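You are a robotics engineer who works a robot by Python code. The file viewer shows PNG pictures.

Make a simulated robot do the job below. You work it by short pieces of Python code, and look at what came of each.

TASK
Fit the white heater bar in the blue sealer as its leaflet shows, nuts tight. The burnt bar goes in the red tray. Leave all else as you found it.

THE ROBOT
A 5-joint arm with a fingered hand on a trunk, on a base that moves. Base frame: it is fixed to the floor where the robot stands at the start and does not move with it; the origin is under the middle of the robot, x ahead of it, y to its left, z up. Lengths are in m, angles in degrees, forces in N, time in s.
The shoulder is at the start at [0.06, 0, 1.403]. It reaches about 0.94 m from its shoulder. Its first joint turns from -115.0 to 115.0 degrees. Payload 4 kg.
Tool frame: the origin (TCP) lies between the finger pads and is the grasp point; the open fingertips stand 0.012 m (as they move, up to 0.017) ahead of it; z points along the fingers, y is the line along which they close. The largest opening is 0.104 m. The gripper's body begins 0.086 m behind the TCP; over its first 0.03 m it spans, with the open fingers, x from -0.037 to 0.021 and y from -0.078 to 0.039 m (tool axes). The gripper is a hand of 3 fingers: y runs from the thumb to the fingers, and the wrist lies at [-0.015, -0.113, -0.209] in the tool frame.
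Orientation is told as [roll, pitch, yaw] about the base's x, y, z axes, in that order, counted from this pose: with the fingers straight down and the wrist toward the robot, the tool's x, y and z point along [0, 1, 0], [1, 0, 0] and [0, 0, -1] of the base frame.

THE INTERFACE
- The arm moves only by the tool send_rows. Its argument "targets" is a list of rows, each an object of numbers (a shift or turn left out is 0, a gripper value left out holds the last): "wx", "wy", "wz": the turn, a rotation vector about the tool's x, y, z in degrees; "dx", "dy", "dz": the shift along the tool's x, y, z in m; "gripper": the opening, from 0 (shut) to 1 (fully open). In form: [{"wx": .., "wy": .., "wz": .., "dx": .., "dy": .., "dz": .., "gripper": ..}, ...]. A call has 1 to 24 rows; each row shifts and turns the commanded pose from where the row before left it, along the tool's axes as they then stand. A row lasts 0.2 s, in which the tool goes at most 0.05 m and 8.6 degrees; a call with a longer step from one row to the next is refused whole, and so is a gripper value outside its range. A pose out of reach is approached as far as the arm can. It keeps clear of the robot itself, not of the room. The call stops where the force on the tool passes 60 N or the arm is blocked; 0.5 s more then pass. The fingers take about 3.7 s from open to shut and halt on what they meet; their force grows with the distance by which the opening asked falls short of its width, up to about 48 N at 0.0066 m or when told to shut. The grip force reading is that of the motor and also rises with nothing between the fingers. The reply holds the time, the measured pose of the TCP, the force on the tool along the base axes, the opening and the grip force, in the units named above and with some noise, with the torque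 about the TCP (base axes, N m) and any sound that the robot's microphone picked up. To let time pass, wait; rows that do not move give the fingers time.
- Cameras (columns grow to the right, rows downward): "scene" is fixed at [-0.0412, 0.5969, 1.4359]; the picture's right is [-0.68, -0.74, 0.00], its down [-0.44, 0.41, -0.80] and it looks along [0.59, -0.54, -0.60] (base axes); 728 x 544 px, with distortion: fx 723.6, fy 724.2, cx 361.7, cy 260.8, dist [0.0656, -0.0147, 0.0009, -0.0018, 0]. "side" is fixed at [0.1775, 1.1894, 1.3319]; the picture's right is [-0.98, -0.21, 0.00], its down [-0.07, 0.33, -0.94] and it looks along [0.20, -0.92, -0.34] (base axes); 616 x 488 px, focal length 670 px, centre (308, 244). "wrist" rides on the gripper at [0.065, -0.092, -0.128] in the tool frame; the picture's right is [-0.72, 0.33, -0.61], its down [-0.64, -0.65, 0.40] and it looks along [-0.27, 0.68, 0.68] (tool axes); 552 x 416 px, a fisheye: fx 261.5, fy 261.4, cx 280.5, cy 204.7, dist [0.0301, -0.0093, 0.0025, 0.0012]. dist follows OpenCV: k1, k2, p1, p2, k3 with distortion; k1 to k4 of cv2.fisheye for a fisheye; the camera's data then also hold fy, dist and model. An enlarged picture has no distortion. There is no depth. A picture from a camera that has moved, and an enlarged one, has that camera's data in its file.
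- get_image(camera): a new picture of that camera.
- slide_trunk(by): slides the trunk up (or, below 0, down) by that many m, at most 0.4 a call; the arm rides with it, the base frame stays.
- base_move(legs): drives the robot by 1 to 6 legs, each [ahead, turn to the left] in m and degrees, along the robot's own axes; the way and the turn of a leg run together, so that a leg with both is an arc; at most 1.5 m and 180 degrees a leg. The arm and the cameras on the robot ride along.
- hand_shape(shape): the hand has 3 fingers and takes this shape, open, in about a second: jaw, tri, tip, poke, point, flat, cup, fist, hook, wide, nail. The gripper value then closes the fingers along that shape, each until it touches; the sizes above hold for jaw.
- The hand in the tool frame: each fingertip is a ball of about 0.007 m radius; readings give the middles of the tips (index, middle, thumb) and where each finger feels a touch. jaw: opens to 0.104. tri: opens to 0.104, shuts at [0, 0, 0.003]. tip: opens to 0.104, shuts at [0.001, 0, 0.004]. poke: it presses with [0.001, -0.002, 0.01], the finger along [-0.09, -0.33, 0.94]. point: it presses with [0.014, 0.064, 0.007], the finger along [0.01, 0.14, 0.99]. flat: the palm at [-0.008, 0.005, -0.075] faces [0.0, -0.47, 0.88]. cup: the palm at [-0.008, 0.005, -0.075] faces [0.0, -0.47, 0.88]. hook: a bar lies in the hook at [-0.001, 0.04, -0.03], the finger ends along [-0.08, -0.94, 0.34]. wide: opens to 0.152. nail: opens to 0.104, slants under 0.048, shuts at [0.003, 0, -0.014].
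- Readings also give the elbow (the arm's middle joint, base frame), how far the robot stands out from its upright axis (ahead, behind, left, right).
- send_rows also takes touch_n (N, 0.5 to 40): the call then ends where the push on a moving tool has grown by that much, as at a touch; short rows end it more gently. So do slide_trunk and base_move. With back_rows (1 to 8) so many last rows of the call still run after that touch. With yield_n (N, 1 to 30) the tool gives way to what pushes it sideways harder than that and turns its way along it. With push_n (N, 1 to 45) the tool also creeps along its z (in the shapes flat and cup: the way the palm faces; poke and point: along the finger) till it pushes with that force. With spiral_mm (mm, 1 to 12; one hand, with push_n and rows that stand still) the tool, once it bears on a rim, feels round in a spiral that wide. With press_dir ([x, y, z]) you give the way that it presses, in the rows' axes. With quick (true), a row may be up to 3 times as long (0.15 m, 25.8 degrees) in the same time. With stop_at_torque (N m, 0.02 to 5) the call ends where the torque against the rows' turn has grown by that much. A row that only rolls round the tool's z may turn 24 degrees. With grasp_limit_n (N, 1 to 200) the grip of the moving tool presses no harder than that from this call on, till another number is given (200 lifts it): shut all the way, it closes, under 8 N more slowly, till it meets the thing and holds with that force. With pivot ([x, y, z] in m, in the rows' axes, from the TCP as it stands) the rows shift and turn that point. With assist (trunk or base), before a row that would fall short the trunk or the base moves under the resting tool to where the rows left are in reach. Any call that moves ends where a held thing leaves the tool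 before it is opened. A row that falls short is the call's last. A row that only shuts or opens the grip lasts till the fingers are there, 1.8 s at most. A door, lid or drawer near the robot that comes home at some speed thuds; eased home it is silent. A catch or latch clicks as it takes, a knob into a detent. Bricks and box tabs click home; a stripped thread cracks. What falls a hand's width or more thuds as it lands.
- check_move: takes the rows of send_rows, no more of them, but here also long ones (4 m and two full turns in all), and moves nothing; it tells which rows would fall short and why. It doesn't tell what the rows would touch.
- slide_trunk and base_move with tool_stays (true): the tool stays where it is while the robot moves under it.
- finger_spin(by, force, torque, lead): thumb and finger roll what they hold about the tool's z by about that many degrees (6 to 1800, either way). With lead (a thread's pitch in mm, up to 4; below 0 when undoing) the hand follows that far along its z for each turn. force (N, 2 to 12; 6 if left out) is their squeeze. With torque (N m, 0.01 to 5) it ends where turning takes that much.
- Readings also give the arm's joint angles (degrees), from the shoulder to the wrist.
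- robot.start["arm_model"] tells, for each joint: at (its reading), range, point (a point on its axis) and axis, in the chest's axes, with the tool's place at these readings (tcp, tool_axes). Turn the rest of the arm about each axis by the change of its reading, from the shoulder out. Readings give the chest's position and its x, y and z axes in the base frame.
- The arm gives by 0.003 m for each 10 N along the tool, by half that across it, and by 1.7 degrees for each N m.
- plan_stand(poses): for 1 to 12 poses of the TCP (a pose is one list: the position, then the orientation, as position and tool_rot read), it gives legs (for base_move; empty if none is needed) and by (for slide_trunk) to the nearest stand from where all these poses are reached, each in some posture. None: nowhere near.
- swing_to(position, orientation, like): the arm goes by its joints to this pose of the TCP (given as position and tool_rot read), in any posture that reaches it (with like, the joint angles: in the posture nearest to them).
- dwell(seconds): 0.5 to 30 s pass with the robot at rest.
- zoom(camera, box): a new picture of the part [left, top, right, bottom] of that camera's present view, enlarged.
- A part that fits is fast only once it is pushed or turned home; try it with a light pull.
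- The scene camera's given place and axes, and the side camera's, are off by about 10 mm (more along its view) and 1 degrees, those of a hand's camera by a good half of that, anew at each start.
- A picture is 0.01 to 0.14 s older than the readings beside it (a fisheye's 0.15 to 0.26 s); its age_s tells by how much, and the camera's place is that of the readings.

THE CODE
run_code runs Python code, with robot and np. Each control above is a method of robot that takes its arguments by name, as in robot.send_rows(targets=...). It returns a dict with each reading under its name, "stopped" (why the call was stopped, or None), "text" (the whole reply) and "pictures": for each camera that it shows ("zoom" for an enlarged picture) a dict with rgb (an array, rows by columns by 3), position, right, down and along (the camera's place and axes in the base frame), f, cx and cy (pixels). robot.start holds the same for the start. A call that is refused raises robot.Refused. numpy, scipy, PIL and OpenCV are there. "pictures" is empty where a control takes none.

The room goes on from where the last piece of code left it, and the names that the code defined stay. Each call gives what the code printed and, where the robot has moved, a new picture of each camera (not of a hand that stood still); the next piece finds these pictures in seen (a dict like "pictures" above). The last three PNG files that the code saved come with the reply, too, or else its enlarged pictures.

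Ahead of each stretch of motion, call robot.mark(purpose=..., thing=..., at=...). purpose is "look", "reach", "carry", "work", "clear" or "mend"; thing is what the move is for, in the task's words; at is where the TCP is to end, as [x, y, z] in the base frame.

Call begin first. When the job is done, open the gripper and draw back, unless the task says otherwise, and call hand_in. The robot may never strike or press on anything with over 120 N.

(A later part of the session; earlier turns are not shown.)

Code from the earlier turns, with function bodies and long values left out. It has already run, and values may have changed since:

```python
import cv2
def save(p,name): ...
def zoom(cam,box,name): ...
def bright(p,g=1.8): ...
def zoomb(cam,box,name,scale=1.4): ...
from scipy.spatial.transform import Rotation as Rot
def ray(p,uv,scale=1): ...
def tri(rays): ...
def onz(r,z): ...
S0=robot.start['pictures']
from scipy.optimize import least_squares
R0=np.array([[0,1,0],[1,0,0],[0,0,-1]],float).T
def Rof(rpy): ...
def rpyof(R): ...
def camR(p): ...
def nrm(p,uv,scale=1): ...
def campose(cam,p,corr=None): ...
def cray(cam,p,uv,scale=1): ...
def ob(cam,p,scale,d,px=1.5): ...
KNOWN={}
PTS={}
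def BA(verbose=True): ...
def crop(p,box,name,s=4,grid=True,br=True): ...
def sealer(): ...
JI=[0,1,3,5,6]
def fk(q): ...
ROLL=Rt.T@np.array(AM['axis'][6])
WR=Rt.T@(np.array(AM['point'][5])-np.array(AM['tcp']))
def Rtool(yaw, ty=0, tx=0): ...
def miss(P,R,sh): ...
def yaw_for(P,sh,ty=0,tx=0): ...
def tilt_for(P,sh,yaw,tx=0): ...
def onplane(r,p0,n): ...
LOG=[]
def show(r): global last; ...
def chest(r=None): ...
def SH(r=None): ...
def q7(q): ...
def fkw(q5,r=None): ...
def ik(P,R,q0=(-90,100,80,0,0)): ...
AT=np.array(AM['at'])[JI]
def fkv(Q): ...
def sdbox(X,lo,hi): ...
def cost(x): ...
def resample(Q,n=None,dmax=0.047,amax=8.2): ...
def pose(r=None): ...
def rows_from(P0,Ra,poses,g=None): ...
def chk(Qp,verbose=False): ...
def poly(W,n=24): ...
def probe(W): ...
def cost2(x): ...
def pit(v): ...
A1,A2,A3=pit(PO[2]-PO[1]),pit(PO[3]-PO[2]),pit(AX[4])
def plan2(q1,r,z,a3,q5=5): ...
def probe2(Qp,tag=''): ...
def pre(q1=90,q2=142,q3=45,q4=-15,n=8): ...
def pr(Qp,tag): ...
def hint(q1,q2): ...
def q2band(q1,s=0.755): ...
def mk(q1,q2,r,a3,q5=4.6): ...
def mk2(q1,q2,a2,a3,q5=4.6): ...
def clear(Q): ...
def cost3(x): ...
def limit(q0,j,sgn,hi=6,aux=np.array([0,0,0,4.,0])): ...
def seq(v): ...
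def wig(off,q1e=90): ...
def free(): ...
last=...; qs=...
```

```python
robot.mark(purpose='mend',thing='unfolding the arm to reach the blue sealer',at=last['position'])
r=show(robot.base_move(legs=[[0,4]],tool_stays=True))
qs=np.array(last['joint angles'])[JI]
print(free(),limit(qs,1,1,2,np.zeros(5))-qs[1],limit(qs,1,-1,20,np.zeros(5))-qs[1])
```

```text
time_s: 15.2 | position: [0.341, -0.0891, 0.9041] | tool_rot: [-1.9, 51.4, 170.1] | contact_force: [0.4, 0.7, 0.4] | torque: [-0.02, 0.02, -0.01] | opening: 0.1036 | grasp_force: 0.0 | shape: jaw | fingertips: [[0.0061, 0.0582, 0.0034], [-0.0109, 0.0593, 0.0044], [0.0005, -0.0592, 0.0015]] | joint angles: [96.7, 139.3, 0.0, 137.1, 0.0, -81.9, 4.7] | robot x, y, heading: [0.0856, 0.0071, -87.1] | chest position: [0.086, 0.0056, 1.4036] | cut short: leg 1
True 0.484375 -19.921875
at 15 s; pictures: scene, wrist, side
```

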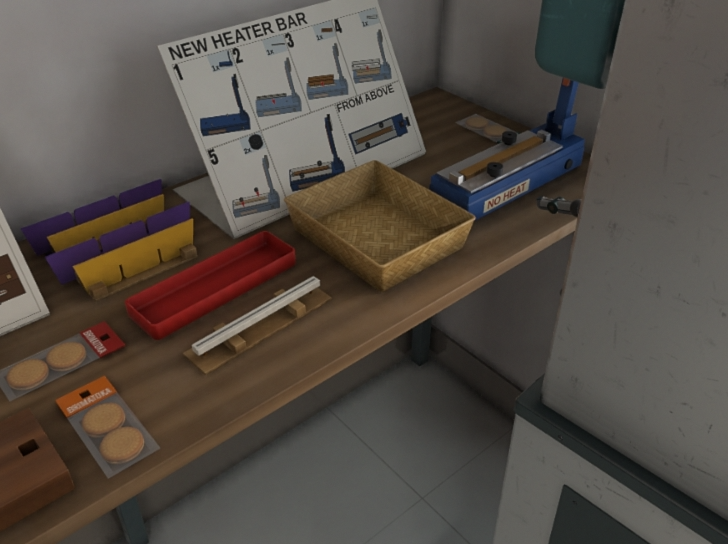

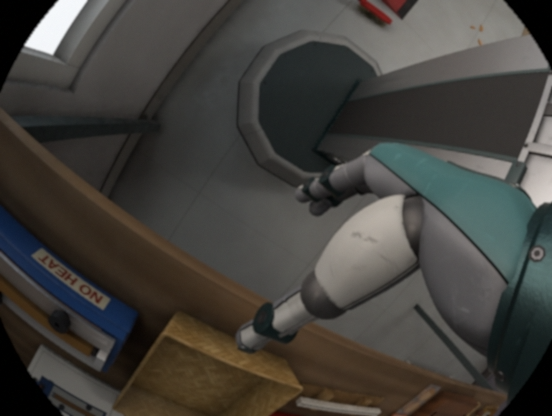

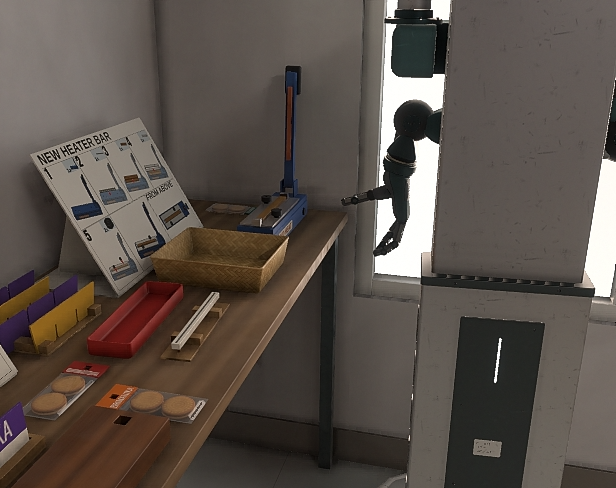

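```python
Pe=PTS['nutN']+[0,0,0.05]+0.19*-chest()[1][:,0]; qe,_=ik(Pe,Rtool(yaw_for(Pe,SH()))); print(Pe,qe)
qc=qs+[-3,-4.5,-0.5,2,0]
def cost4(x):
    Q=np.vstack([qs,qc,x.reshape(-1,5),qe]); p,R,el=fkv(Q)
    lo=np.array([-108,-10,14,-110,-15]);hi=np.array([108,140,143,110,15])
    w=p+R@WR-[0.06,0,0]; a=R@ROLL
    sing=np.sqrt((w[:,:2]**2).sum(1)/0.06**2+(a[:,:2]**2).sum(1)/0.25**2)
    return np.r_[(np.diff(Q,axis=0)/8).ravel(),(np.diff(p,axis=0)/0.03).ravel(),(np.diff(Q,2,axis=0)/2.5).ravel(),np.maximum(0.04-clear(Q[2:-1]),0).ravel()*400,np.maximum(Q-hi,0).ravel()*3,np.maximum(lo-Q,0).ravel()*3,
      np.maximum(Q[2:,1]-np.interp(Q[2:,0],[65,92],[112,133]),0)*3,np.maximum(1-sing,0)*10]
t=np.linspace(0,1,32); W=np.array([qc,[75,105,135,-65,4],[0,80,135,-50,3],qe])
Q0=np.array([np.interp(t,[0,.2,.55,1],W[:,j]) for j in range(5)]).T
s=least_squares(cost4,Q0[1:-1].ravel(),max_nfev=60); QQ=resample(np.vstack([qs,qc,s.x.reshape(-1,5),qe]))
PS=[fkw(q)[:2] for q in QQ]; RW=rows_from(*PS[0],PS[1:])
for q,c in zip(QQ,clear(QQ).min(1)): print(q.round(1),fkw(q)[0].round(3),c.round(3))
print(len(RW)); print(robot.check_move(targets=RW[:24])['text'])
chk(np.vstack([QQ[:10],QQ[11::2],QQ[-1:]]),True)
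```

```text
[ 0.5487 -0.0365  0.9305] [-87.5321  68.0468 115.1185 -40.163   -0.0011]
[ 96.7 139.3 137.1 -81.9   4.7] [ 0.342 -0.09   0.905] [0.317 0.145 0.187 0.379 0.348 0.041 0.041]
[ 93.5 134.6 136.4 -79.8   4.7] [ 0.307 -0.075  0.883] [0.327 0.159 0.211 0.393 0.373 0.046 0.036]
[ 91.2 132.2 133.3 -79.1   4.9] [ 0.273 -0.067  0.853] [0.332 0.16  0.234 0.402 0.391 0.05  0.039]
[ 88.6 129.7 130.6 -78.7   5.2] [ 0.236 -0.062  0.827] [0.336 0.178 0.267 0.407 0.411 0.052 0.042]
[ 85.5 126.9 128.4 -78.5   5.7] [ 0.195 -0.059  0.807] [0.331 0.209 0.304 0.416 0.432 0.048 0.046]
[ 81.9 123.8 126.5 -78.1   6.2] [ 0.152 -0.061  0.791] [0.313 0.246 0.344 0.427 0.454 0.047 0.045]
[ 77.8 120.3 124.7 -76.9   6.8] [ 0.109 -0.069  0.779] [0.291 0.287 0.379 0.44  0.476 0.048 0.045]
[ 72.3 115.7 123.1 -73.    7.5] [ 0.066 -0.084  0.771] [0.26  0.329 0.408 0.454 0.498 0.057 0.045]
[ 64.4 109.3 122.  -65.    8.2] [ 0.029 -0.11   0.769] [0.215 0.365 0.439 0.465 0.516 0.079 0.044]
[ 55.9 103.  121.4 -56.6   8.9] [ 0.006 -0.142  0.774] [0.169 0.386 0.46  0.468 0.523 0.112 0.039]
[ 47.8  98.  121.9 -50.2   9.3] [ 0.003 -0.17   0.786] [0.13  0.39  0.462 0.461 0.516 0.144 0.042]
[ 39.7  93.7 123.4 -45.2   9.6] [ 0.013 -0.19   0.801] [0.097 0.385 0.454 0.449 0.499 0.172 0.039]
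[ 31.7  89.2 125.6 -41.    9.9] [ 0.029 -0.206  0.821] [0.07  0.377 0.441 0.436 0.479 0.198 0.047]
[ 23.5  84.6 127.9 -37.4  10.2] [ 0.048 -0.221  0.842] [0.051 0.368 0.426 0.424 0.455 0.21  0.063]
[ 15.4  80.3 129.8 -34.3  10.4] [ 0.07  -0.235  0.861] [0.04  0.358 0.409 0.411 0.43  0.222 0.068]
[  7.3  76.9 131.  -31.9  10.5] [ 0.095 -0.246  0.876] [0.038 0.345 0.39  0.388 0.404 0.232 0.076]
[ -0.7  74.7 131.5 -30.   10.6] [ 0.122 -0.251  0.885] [0.042 0.315 0.37  0.353 0.379 0.236 0.081]
[ -8.7  73.1 131.3 -28.4  10.5] [ 0.151 -0.254  0.891] [0.052 0.281 0.348 0.318 0.356 0.24  0.084]
[-16.5  71.7 130.6 -27.   10.4] [ 0.182 -0.256  0.895] [0.068 0.245 0.32  0.283 0.335 0.244 0.084]
[-24.1  70.5 129.5 -25.8  10.1] [ 0.215 -0.257  0.899] [0.089 0.207 0.278 0.249 0.312 0.247 0.081]
[-31.5  69.3 128.1 -24.8   9.7] [ 0.252 -0.256  0.902] [0.114 0.168 0.234 0.218 0.27  0.25  0.074]
[-38.6  68.1 126.3 -24.    9.1] [ 0.292 -0.253  0.905] [0.142 0.129 0.189 0.193 0.227 0.248 0.064]
[-45.4  67.  124.4 -23.8   8.3] [ 0.334 -0.247  0.91 ] [0.172 0.096 0.144 0.18  0.188 0.247 0.051]
[-51.7  66.  122.5 -24.1   7.4] [ 0.378 -0.236  0.916] [0.196 0.078 0.105 0.181 0.159 0.248 0.041]
[-58.   65.3 121.  -25.3   6.4] [ 0.418 -0.216  0.921] [0.226 0.083 0.067 0.203 0.154 0.244 0.039]
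[-64.3  65.  120.1 -27.3   5.3] [ 0.452 -0.188  0.926] [0.264 0.091 0.044 0.239 0.174 0.232 0.043]
[-70.3  64.9 119.3 -29.9   4.1] [ 0.482 -0.155  0.93 ] [0.298 0.098 0.039 0.28  0.209 0.214 0.055]
[-76.3  65.6 118.2 -33.1   2.8] [ 0.507 -0.118  0.931] [0.333 0.103 0.046 0.326 0.254 0.198 0.068]
[-82.1  66.8 116.8 -36.6   1.4] [ 0.529 -0.078  0.93 ] [0.365 0.106 0.076 0.375 0.289 0.183 0.077]
[-87.5  68.  115.1 -40.2  -0. ] [ 0.549 -0.036  0.93 ] [0.397 0.11  0.118 0.42  0.323 0.17  0.084]
29
every row is in reach
fingertips at the last pose, as now bent (base frame): [[0.465, -0.242, 0.9], [0.456, -0.256, 0.898], [0.37, -0.184, 0.937]]
every row is in reach
at 15 s; pictures: scene, wrist, side
```

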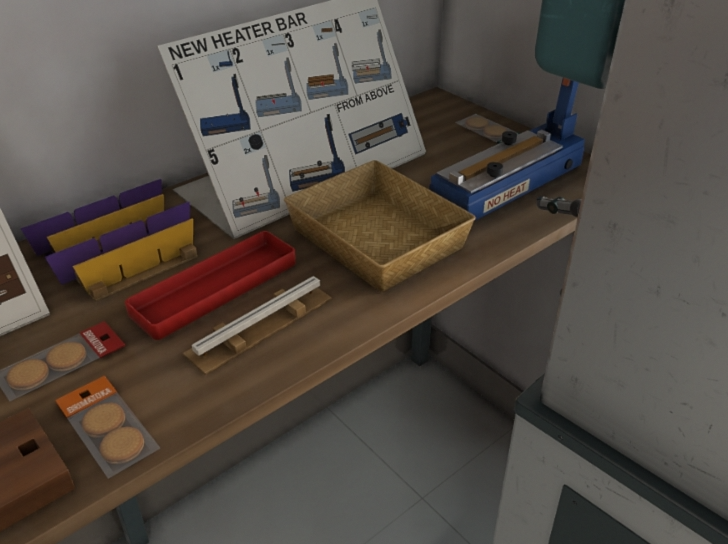

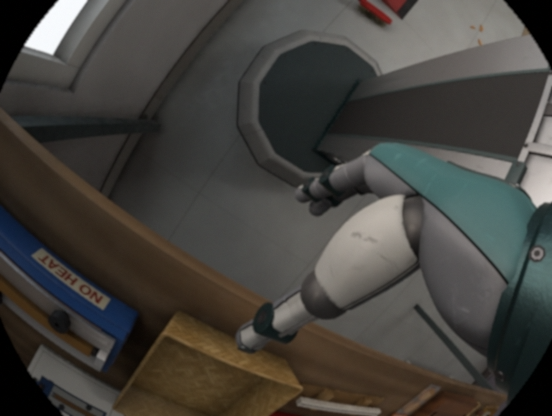

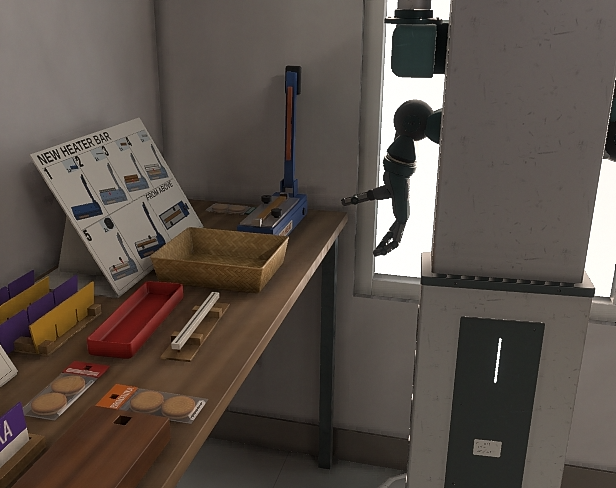

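```python
robot.mark(purpose='reach',thing='near nut of the blue sealer',at=Pe.tolist())
r=show(robot.send_rows(targets=RW[:22]))
q=np.array(last['joint angles'])[JI]; print(q-QQ[22])
if r['stopped'] is None and np.abs(q-QQ[22]).max()<3:
    r=show(robot.send_rows(targets=RW[22:]))
    S4=r['pictures']; r4=r
    zh4_s=zoomb('scene',[330,70,530,220],'z1.png',1.6)
    zh4_d=zoomb('side',[195,120,315,220],'z2.png',1.6)
```

```text
time_s: 20.1 | position: [0.3335, -0.2489, 0.9101] | tool_rot: [1.8, 24.6, -49.1] | contact_force: [-0.7, -0.3, -0.2] | torque: [0.0, 0.0, 0.01] | opening: 0.1036 | grasp_force: 0.0 | shape: jaw | fingertips: [[0.0061, 0.0582, 0.0034], [-0.0109, 0.0593, 0.0044], [0.0005, -0.0592, 0.0015]] | joint angles: [-45.2, 67.0, 0.0, 124.3, 0.0, -23.7, 8.1] | joints allow a turn about the tool's z of: [0.0, 0.0] | robot x, y, heading: [0.0856, 0.0071, -87.1] | chest position: [0.0851, 0.005, 1.4041]
[ 0.1676 -0.0336 -0.0986  0.05   -0.2199]
time_s: 22.1 | position: [0.5482, -0.0358, 0.9289] | tool_rot: [0.1, 0.0, 0.1] | contact_force: [0.2, 0.7, -0.3] | torque: [-0.03, 0.0, 0.01] | opening: 0.1037 | grasp_force: 0.0 | shape: jaw | fingertips: [[0.0061, 0.0582, 0.0034], [-0.0109, 0.0593, 0.0044], [0.0005, -0.0592, 0.0015]] | joint angles: [-87.5, 68.1, 0.0, 115.1, 0.0, -40.2, 0.1] | joints allow a turn about the tool's z of: [0.0, 0.0] | robot x, y, heading: [0.0856, 0.0071, -87.1] | chest position: [0.0848, 0.0062, 1.404]
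at 22 s; pictures: scene, wrist, side, z1.png, z2.png
```

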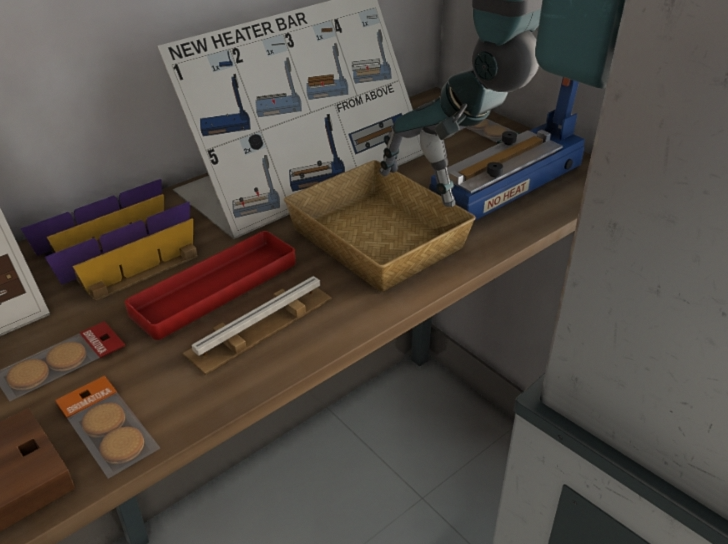

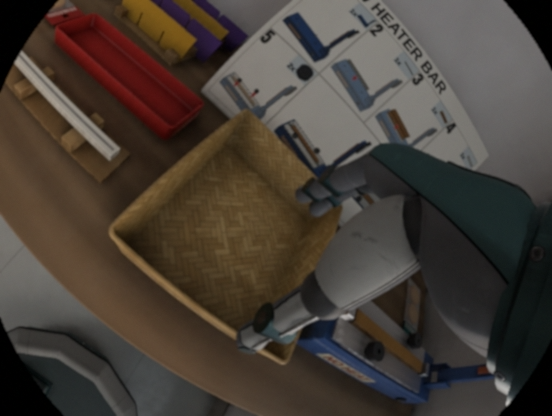

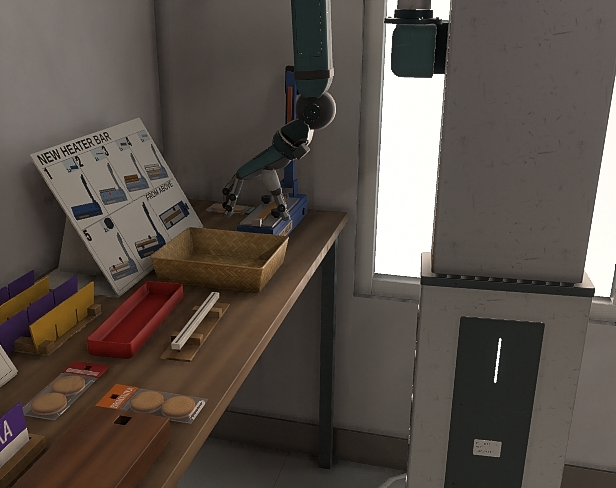

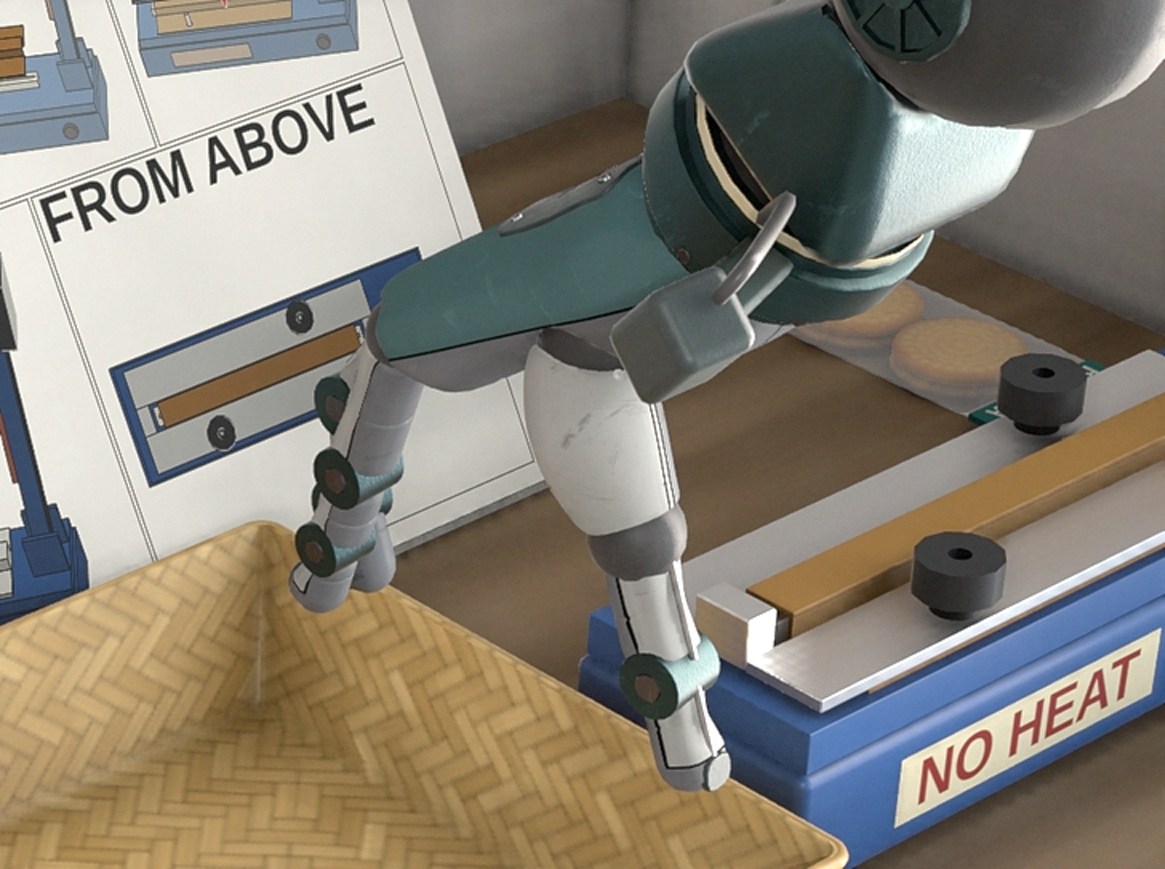

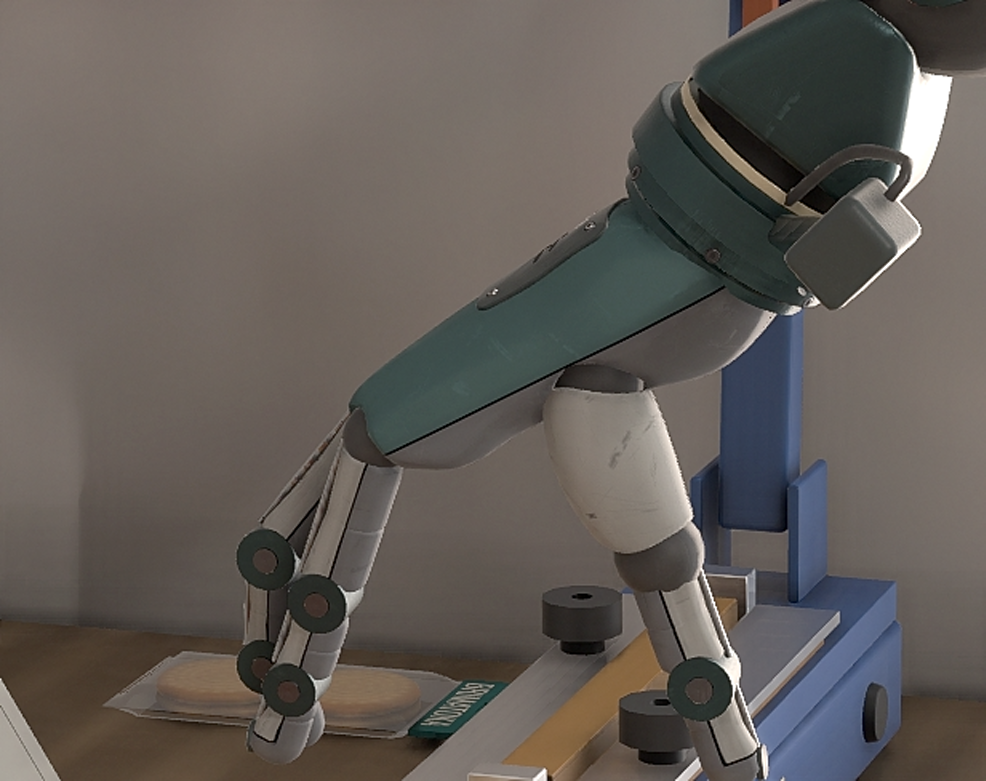

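```python
def proj(cam,p,X,scale=1):
    o,R=campose(cam,p); v=(np.atleast_2d(X)-o)@R
    f=p['f'];fy=p.get('fy',f); K=np.array([[f,0,p['cx']],[0,fy,p['cy']],[0,0,1]])
    if 'dist' in p and 'fish' in str(p.get('model','')): uv=cv2.fisheye.projectPoints(v[:,None],np.zeros(3),np.zeros(3),K,np.array(p['dist'],float))[0][:,0]
    else: uv=cv2.projectPoints(v[:,None],np.zeros(3),np.zeros(3),K,np.array(p.get('dist',np.zeros(5)),float))[0][:,0]
    return (uv+0.5)*scale-0.5
def tips(r=None):
    r=r or last; P,R=pose(r); return P+np.array(r['fingertips'])@R.T
def zat(cam,X,w,name=None,scale=1.6):
    p=S0[cam] if cam!='wrist' else robot.get_image(camera='wrist')['pictures']['wrist']
    u,v=proj(cam,p,X)[0]; H,W=p['rgb'].shape[:2]; h=w*H/W
    l=int(np.clip(u-w/2,0,W-w)); t=int(np.clip(v-h/2,0,H-h))
    z=robot.zoom(camera=cam,box=[l,t,int(l+w),int(t+h)])['pictures']['zoom']; z['cam']=cam; z['s']=scale
    if name: save(cv2.resize(bright(z),None,fx=scale,fy=scale,interpolation=cv2.INTER_CUBIC),name)
    return z
def draw(z,name,pts=(),balls=(),lines=()):
    s=z['s']; cam=z['cam']; im=cv2.resize(bright(z),None,fx=s,fy=s,interpolation=cv2.INTER_CUBIC)
    I=lambda uv:tuple(int(round(a*16)) for a in uv)
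    for X in pts: cv2.circle(im,I(proj(cam,z,X,s)[0]),32,(0,255,0),-1,cv2.LINE_AA,4)
    for X,rad in balls:
        o,R=campose(cam,z); cv2.circle(im,I(proj(cam,z,X,s)[0]),int(16*rad*z['f']*s/((X-o)@R[:,2])),(255,0,0),1,cv2.LINE_AA,4)
    for L in lines:
        uv=proj(cam,z,np.array(L),s)
        for a,b in zip(uv[:-1],uv[1:]): cv2.line(im,I(a),I(b),(0,255,0),1,cv2.LINE_AA,4)
    save(im,name)
TR=[0.007,0.007,0.008]
z4s=zat('scene',pose()[0],110); z4d=zat('side',pose()[0]+[0,0,0.01],96,scale=1.9)
draw(z4s,'z1.png',balls=zip(tips(),TR)); draw(z4d,'z2.png',balls=zip(tips(),TR))
w4=S4['wrist']; w4['cam']='wrist'; w4['s']=2.5
draw(w4,'z3.png',pts=[PTS[k] for k in ['bar_f-','bar_n-','bd_n-','leaf_b+','b_n+','b_n-','nutN','fr_n-']])
```

```text
Traceback (most recent call last):
  File "code43", line 30, in <module>
    w4=S4['wrist']; w4['cam']='wrist'; w4['s']=2.5
       ~~^^^^^^^^^
KeyError: 'wrist'
at 22 s; pictures: z1.png, z2.png
```

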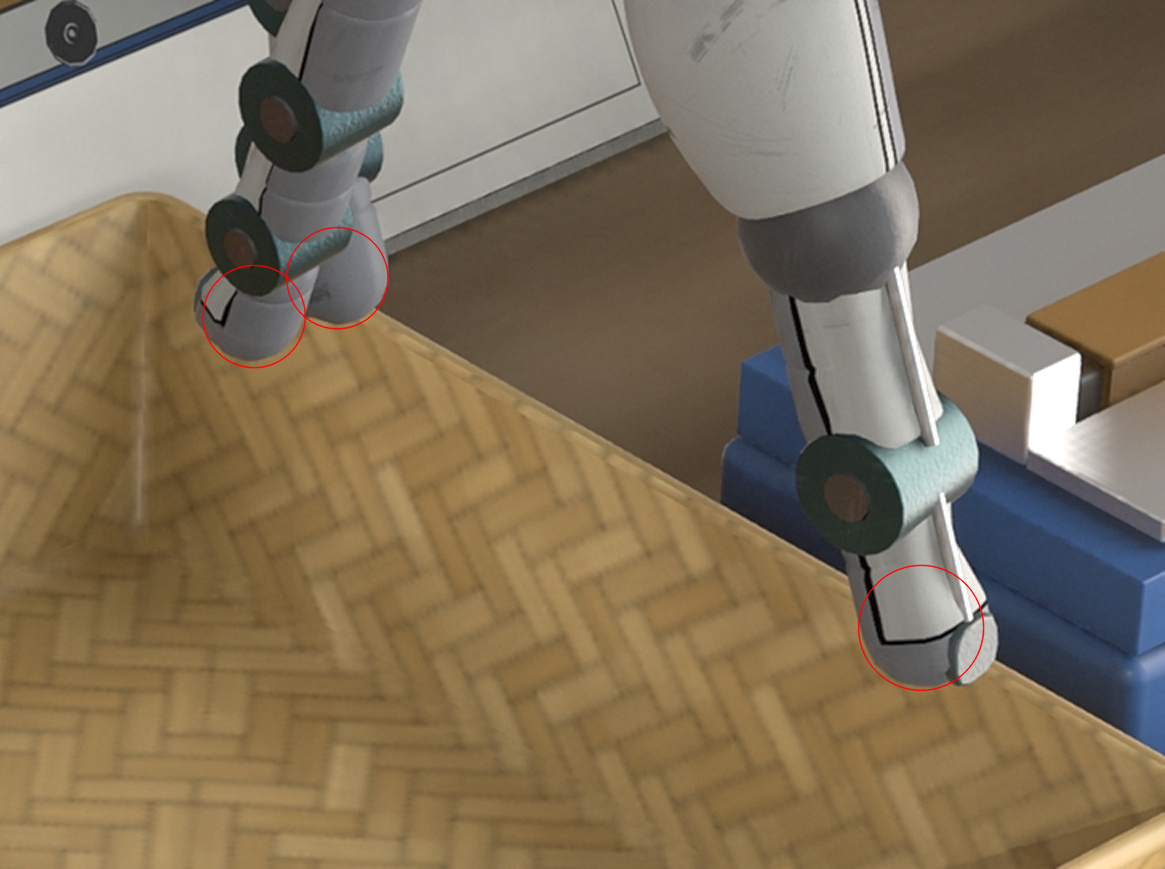

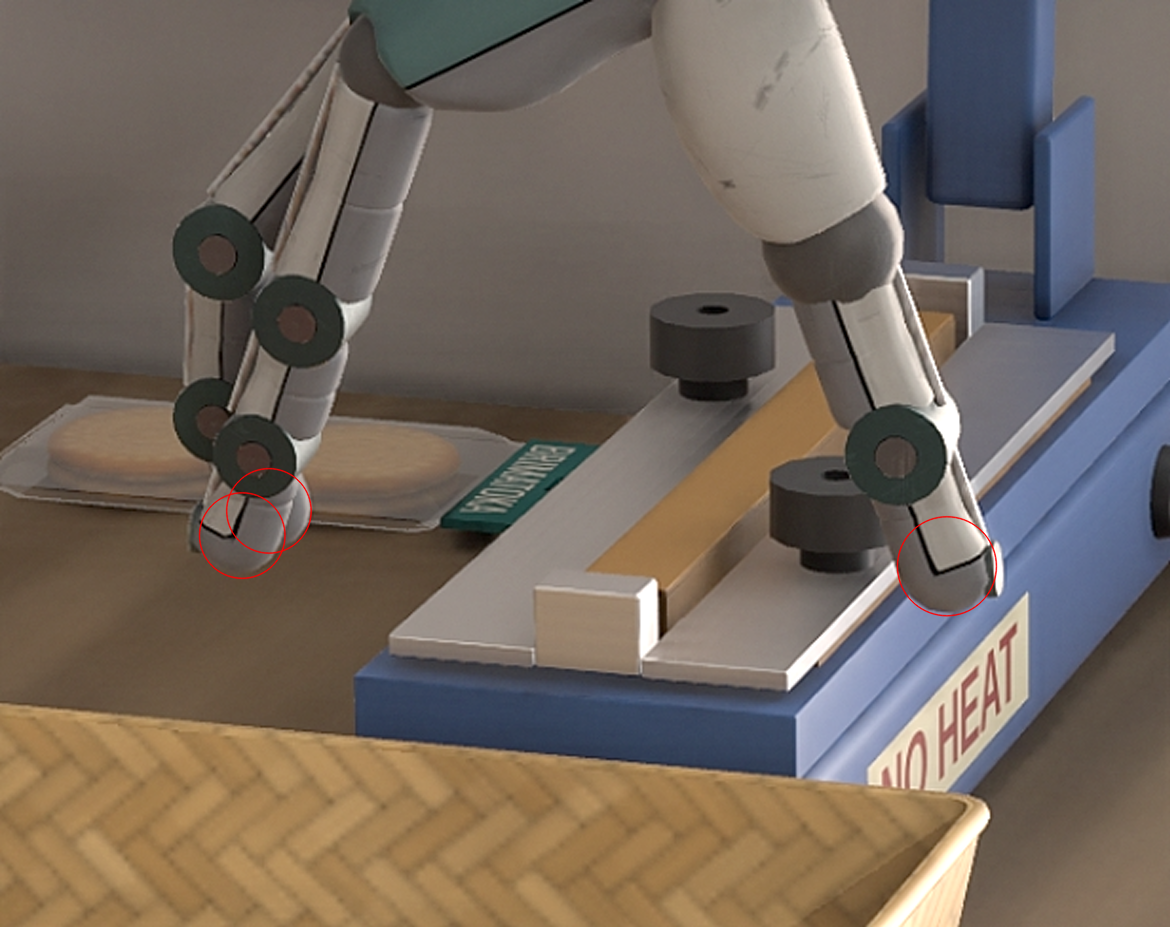

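```python
S4=dict(seen)
ob('scene',z4s,1.6,{'t4_0':(254,309),'t4_1':(337,272),'t4_2':(921,622)},3)
ob('side',z4d,1.9,{'t4_0':(242,529),'t4_1':(268,505),'t4_2':(946,562)},3)
for i,t in enumerate(tips(r4)): KNOWN['t4_%d'%i]=(t,0.0008)
BA(False); SC,SR=sealer(); print(SC,np.degrees(np.arctan2(SR[1,0],SR[0,0])),PTS['nutN'],PTS['nutF'])
robot.mark(purpose='reach',thing='near nut of the blue sealer',at=(PTS['nutN']+[0,0,0.05]).tolist())
r=show(robot.base_move(legs=[[0.187,0]]))
r=show(robot.hand_shape(shape='tip'))
z5s=zat('scene',pose()[0],150); z5d=zat('side',pose()[0]+[0,0,0.01],110,scale=1.9)
draw(z5s,'z1.png',balls=zip(tips(),TR)); draw(z5d,'z2.png',balls=zip(tips(),TR))
```

```text
cost 14.572580017873168 rms 0.4845054266154107 [('side', 'k+f-', np.float64(1.4)), ('side', 'k+n+', np.float64(1.0)), ('side', 'k-n+', np.float64(1.0)), ('side', 'r_f-', np.float64(0.9)), ('scene', 'bar_n+', np.float64(0.9)), ('side', 'fr_n-', np.float64(0.9))]
scene [ -3.2887  -4.2749 -21.7102] [-0.1967 -0.4502 -0.1562]
side [-3.7109 -0.8009  6.4685] [-0.0489  0.2023 -0.5221]
wrist [ 0. -0. -0.] [ 0. -0.  0.]
[ 0.5842 -0.2771  0.8571] -2.0001915872564235 [ 0.5579 -0.226   0.8798] [ 0.6101 -0.3273  0.8798]
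time_s: 24.0 | position: [0.5571, -0.2276, 0.9295] | tool_rot: [0.1, 0.0, 0.0] | contact_force: [0.7, -0.4, 0.0] | torque: [0.01, -0.01, 0.01] | opening: 0.1037 | grasp_force: 0.0 | shape: jaw | fingertips: [[0.0061, 0.0582, 0.0034], [-0.0109, 0.0593, 0.0044], [0.0005, -0.0592, 0.0015]] | joint angles: [-87.5, 68.0, 0.0, 115.2, 0.0, -40.2, 0.1] | robot x, y, heading: [0.0922, -0.1835, -87.2] | chest position: [0.0945, -0.1854, 1.4036]
time_s: 24.9 | position: [0.5566, -0.2276, 0.9291] | tool_rot: [0.1, 0.0, 0.0] | contact_force: [-0.4, -0.2, 1.2] | torque: [0.02, -0.03, -0.03] | opening: 0.0978 | grasp_force: 0.0 | shape: tip | fingertips: [[0.0, 0.0577, 0.0018], [-0.0089, -0.0028, -0.0417], [0.0005, -0.0592, 0.0015]] | joint angles: [-87.5, 68.0, 0.0, 115.2, 0.0, -40.2, 0.1] | robot x, y, heading: [0.0922, -0.1833, -87.2] | chest position: [0.0945, -0.1839, 1.404]
at 25 s; pictures: scene, wrist, side, z1.png, z2.png
```

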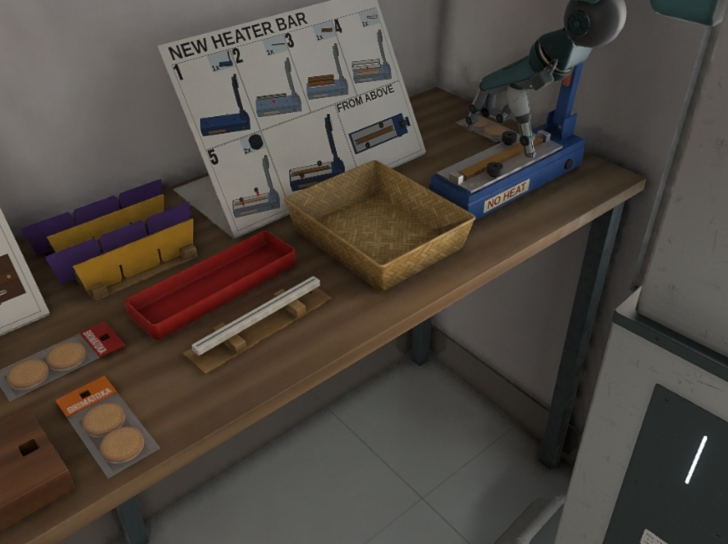

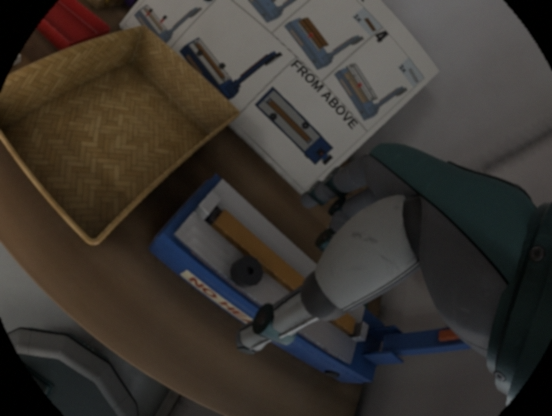

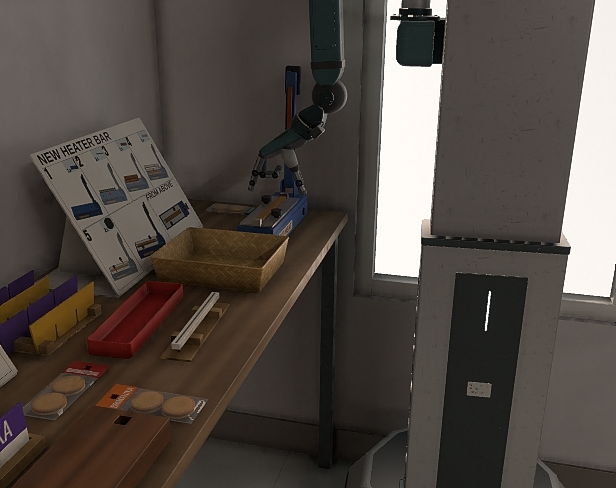

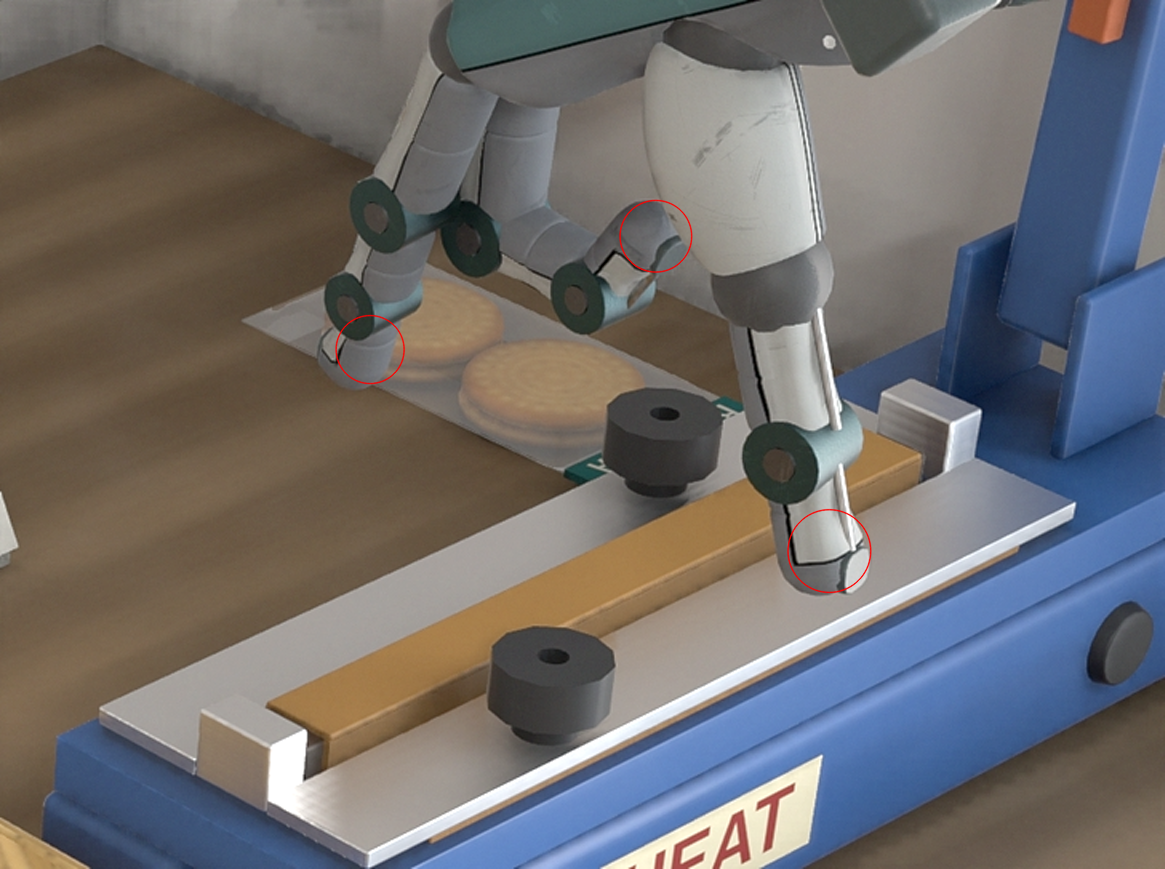

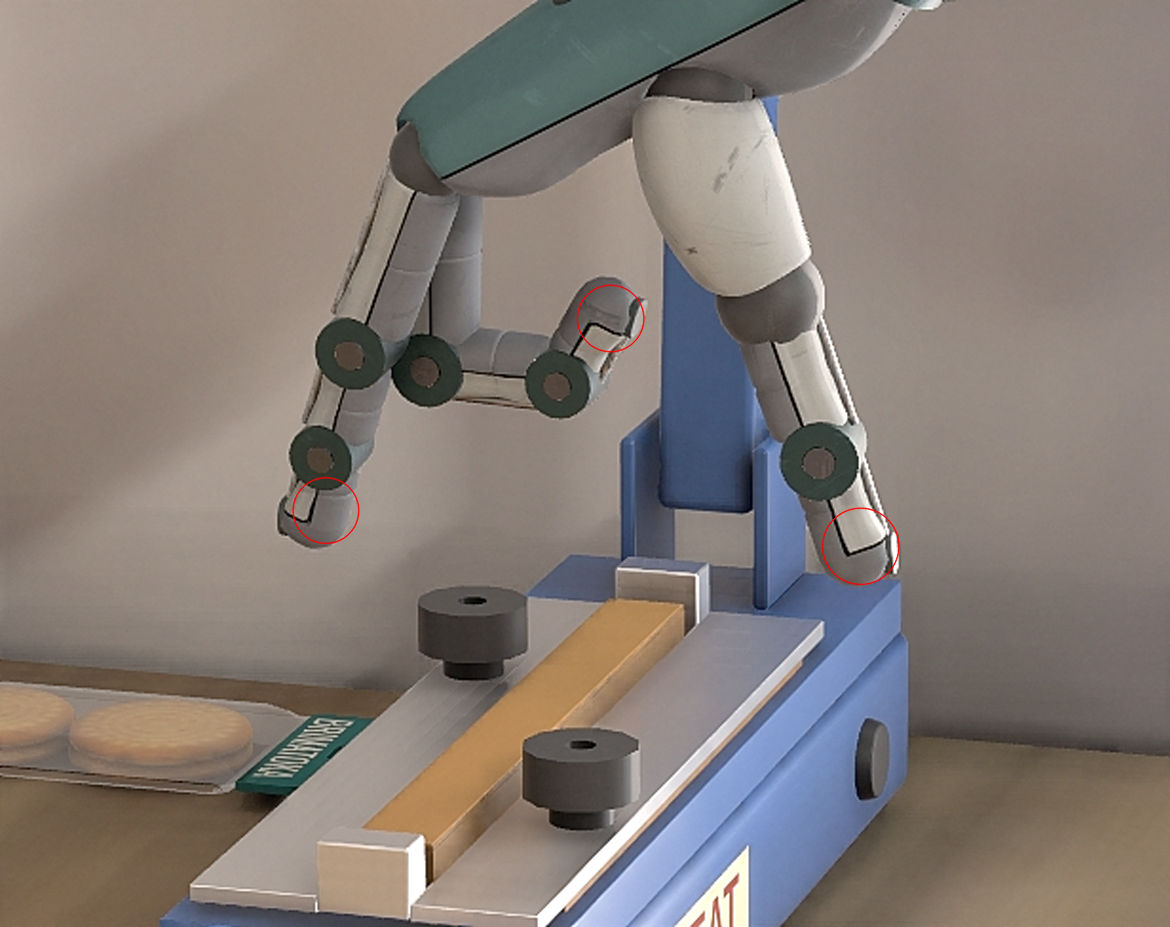

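```python
def stand(rs=None):
    global SHD
    v=[]
    for r in (rs or [last]):
        c,Rc=chest(r); v.append(np.array(r['position'])-Rc@fk(r['joint angles'])[0]+Rc@[0.06,0,0])
    SHD=np.mean(v,0); return SHD
def angs(R):
    a=Rot.from_matrix(R@R0.T).as_euler('ZXY',degrees=True); return a[0],-a[1],-a[2]
def sync(off=(0,0,0)):
    global CP,CR
    CP,CR=pose(); CP=CP+off
def RT(P,ty=0,tx=0): return Rtool(yaw_for(P,SHD,ty,tx),ty,tx)
def plan(way,ty=0,tx=0,step=0.035,n=None,rad=0.02,ease=True):
    W=[CP]+[np.array(w,float) for w in way]; pts=[W[0]]
    for a,b,c in zip(W[:-2],W[1:-1],W[2:]):
        la,lc=np.linalg.norm(a-b),np.linalg.norm(c-b)
        p=b+(a-b)/la*min(rad,la/2); q=b+(c-b)/lc*min(rad,lc/2)
        pts+=[(1-u)**2*p+2*u*(1-u)*b+u*u*q for u in np.linspace(0,1,9)]
    pts=np.array(pts+[W[-1]]); S=np.r_[0,np.cumsum(np.linalg.norm(np.diff(pts,axis=0),axis=1)+1e-9)]
    _,ty0,tx0=angs(CR); n=n or max(1,int(np.ceil(S[-1]/step*(1.35 if ease else 1))))
    out=[]
    for u in np.linspace(0,1,n+1)[1:]:
        if ease: u=0.3*u+0.7*u*u*(3-2*u)
        P=np.array([np.interp(u*S[-1],S,pts[:,k]) for k in range(3)])
        out.append((P,RT(P,ty0+(ty-ty0)*u,tx0+(tx-tx0)*u)))
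    return out
def short(r):
    global last
    last=r; LOG.append({k:v for k,v in r.items() if k!='pictures'})
    skip=('elbow','trunk travel','stands out','chest','robot x','joints allow','shape')
    print(' | '.join(l for l in r['text'].split('\n') if not l.startswith(skip))); return r
def go(way,ty=0,tx=0,w=None,step=0.035,n=None,rad=0.02,ease=True,hold=0,**kw):
    global CP,CR
    PS=plan(way,ty,tx,step,n,rad,ease); PS+=PS[-1:]*hold
    r=short(robot.send_rows(targets=rows_from(CP,CR,PS,None if w is None else w/0.104),**kw))
    if r['stopped'] or 'short' in r['text'] or 'push_n' in kw or 'yield_n' in kw or np.linalg.norm(pose()[0]-PS[-1][0])>0.004: sync(); print('  (synced)')
    else: CP,CR=PS[-1]; print('  read-cmd',((pose()[0]-CP)*1000).round(1),(np.array(angs(pose()[1]))-angs(CR)).round(2))
    return r
def grip(w,n=1,**kw): return short(robot.send_rows(targets=[{'gripper':w/0.104}]*n,**kw))
def look(X=None,w=70,pts=(),lines=(),balls=True,off=(0,0,0)):
    global zs,zd
    X=pose()[0] if X is None else np.array(X)
    zs=zat('scene',X,w*1.35); zd=zat('side',X,w,scale=1.9)
    b=list(zip(tips()+off,TR)) if balls else []
    draw(zs,'z1.png',pts,b,lines); draw(zd,'z2.png',pts,b,lines)
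print(stand(LOG[-2:])); sync()
NN=PTS['nutN'].copy(); NF=PTS['nutF'].copy()
robot.mark(purpose='reach',thing='near nut of the blue sealer',at=(NN+[0,0,0.002]).tolist())
go([NN+[-0.0005,-0.0015,0.016]],w=0.033,n=12)
look(NN+[0,0,0.008])
```

```text
[ 0.0974 -0.2445  1.4022]
time_s: 27.8 | position: [0.557, -0.2274, 0.897] | tool_rot: [0.1, 0.1, 0.1] | contact_force: [-0.3, 1.0, 0.4] | torque: [-0.02, -0.02, 0.01] | opening: 0.0308 | grasp_force: 0.0 | fingertips: [[0.0006, 0.0224, 0.0037], [-0.0093, -0.003, -0.0471], [-0.0001, -0.0245, 0.0033]] | joint angles: [-87.6, 73.8, 0.0, 110.5, 0.0, -41.2, 0.1]
  read-cmd [-0.4  0.1  1.2] [-0.13 -0.1  -0.1 ]
at 28 s; pictures: scene, wrist, side, z1.png, z2.png
```

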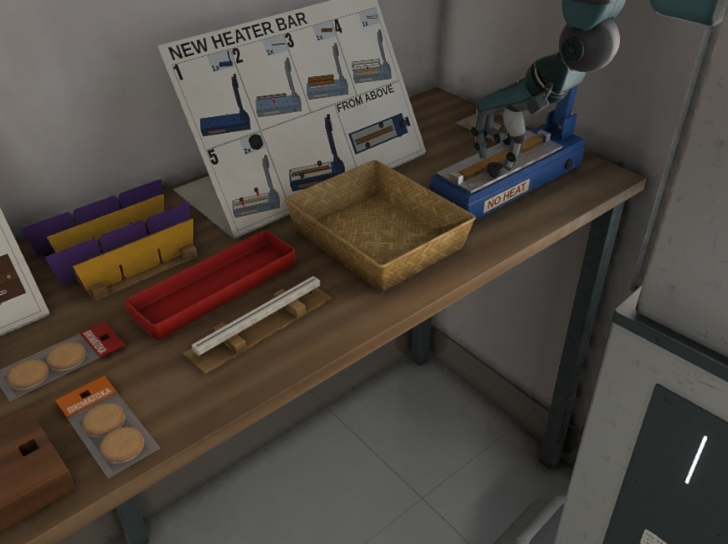

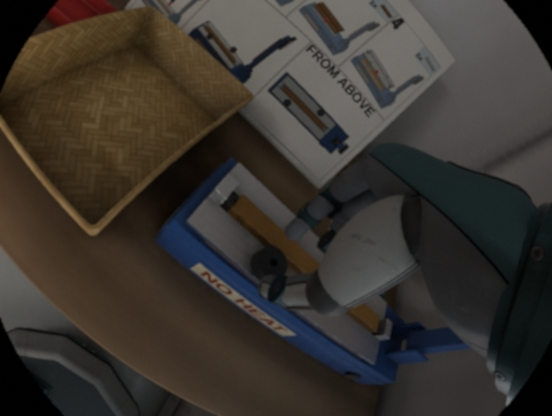

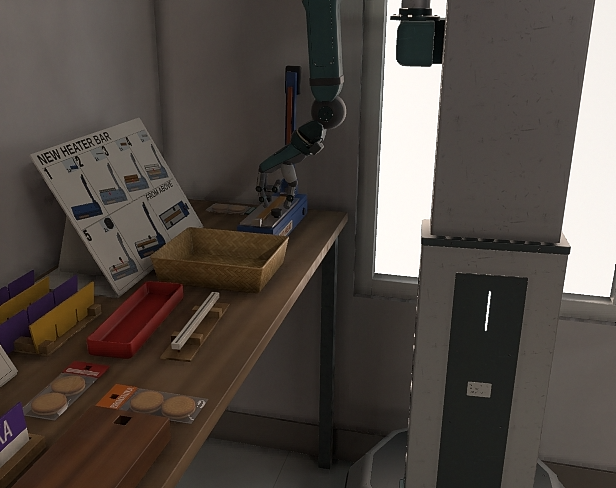

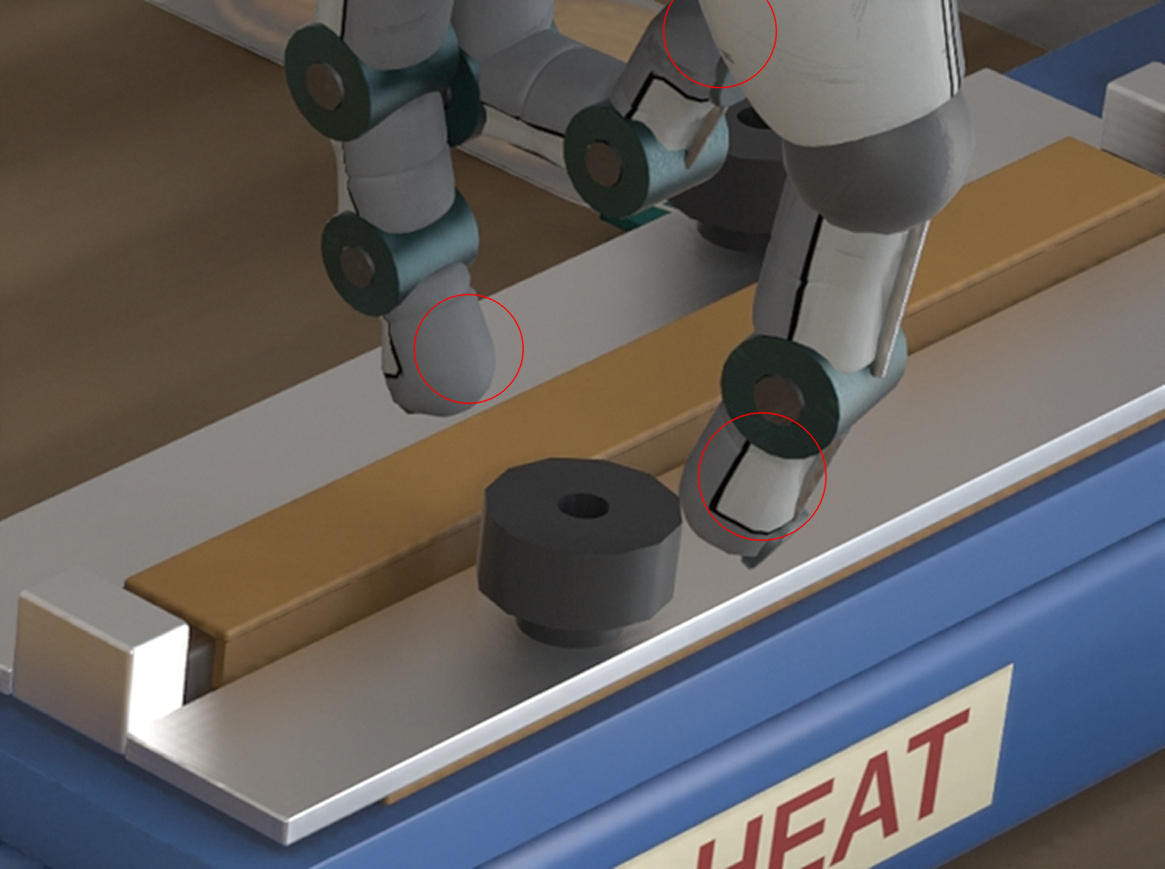

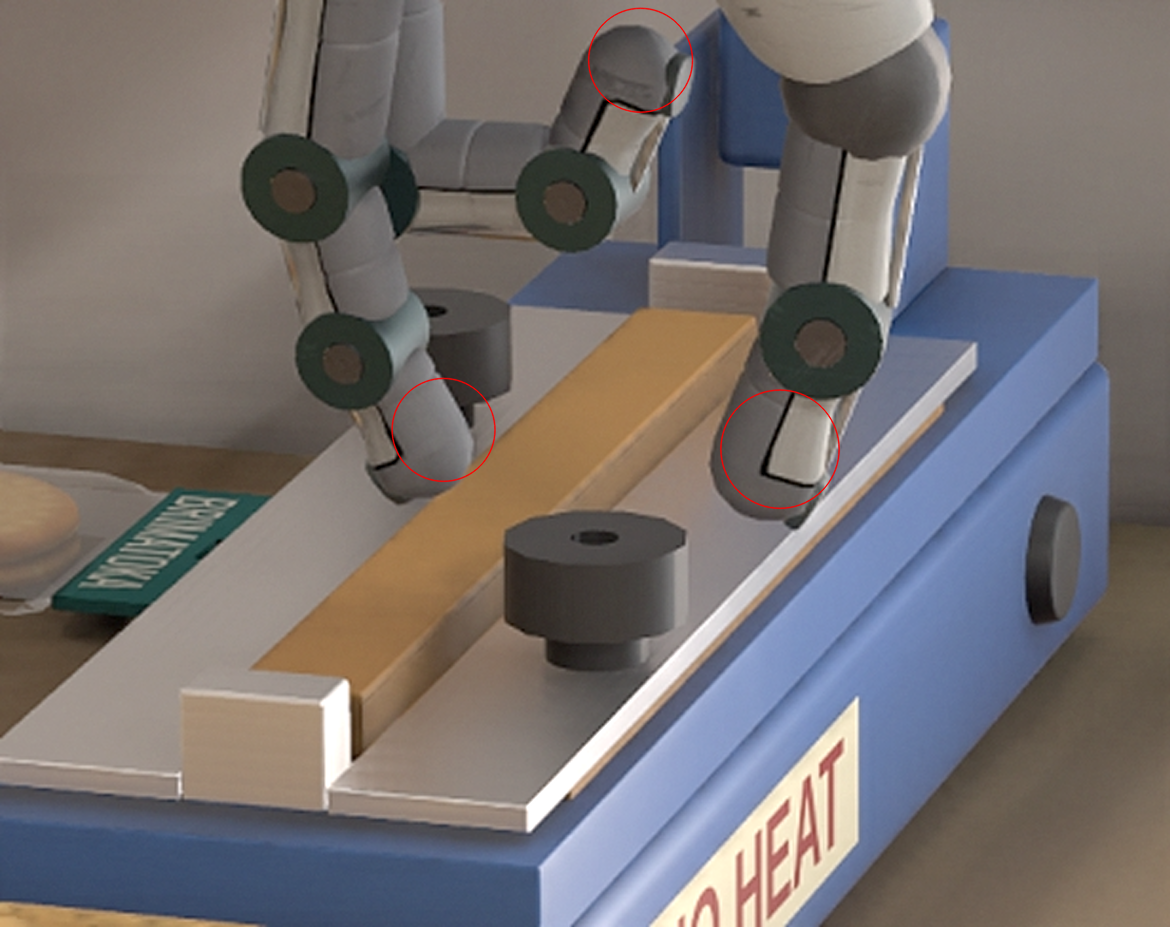

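```python
def T2(a,b): return tri([cray('scene',zs,a,zs['s']),cray('side',zd,b,zd['s'])])
r=robot.get_image(camera='wrist'); print(r['text']); print(r.keys())
ti,e1=T2((439,361),(421,447)); tt,e2=T2((744,492),(771,461))
print(ti,e1,tt,e2,(ti-tips()[0])*1000,(tt-tips()[2])*1000,((ti+tt)/2-NN)*1000)
```

```text
taken
dict_keys(['stopped', 'text', 'taken', 'pictures'])
[ 0.582  -0.2244  0.8913] 5.5568122355501166e-05 [ 0.5329 -0.2247  0.8926] 0.00017685375315702284 [ 2.5605  2.3877 -1.9903] [ 0.427   2.8424 -1.1383] [-0.5008  1.4499 12.1619]
at 28 s; pictures: none, as the robot has not moved
```

```python
go([CP+[0.0,-0.0014,-0.0142]],tx=2.5,n=4,touch_n=3)
look(NN+[0,0,0.0],w=50,off=(0.0005,0.0025,-0.0013))
```

```text
time_s: 29.1 | position: [0.5586, -0.229, 0.8829] | tool_rot: [-0.2, -2.4, 0.2] | contact_force: [0.9, -0.6, -0.1] | torque: [-0.02, -0.04, -0.01] | opening: 0.0309 | grasp_force: 0.1 | fingertips: [[0.0006, 0.0224, 0.0037], [-0.0093, -0.003, -0.0471], [-0.0001, -0.0245, 0.0033]] | touch: [[0.0029, 0.0245, 0.0127], -, -] | joint angles: [-87.4, 77.0, 0.0, 109.0, 0.0, -45.3, -0.2]
  read-cmd [ 1.2 -0.1  1.3] [ 0.14  0.2  -0.1 ]
at 29 s; pictures: scene, wrist, side, z1.png, z2.png
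```

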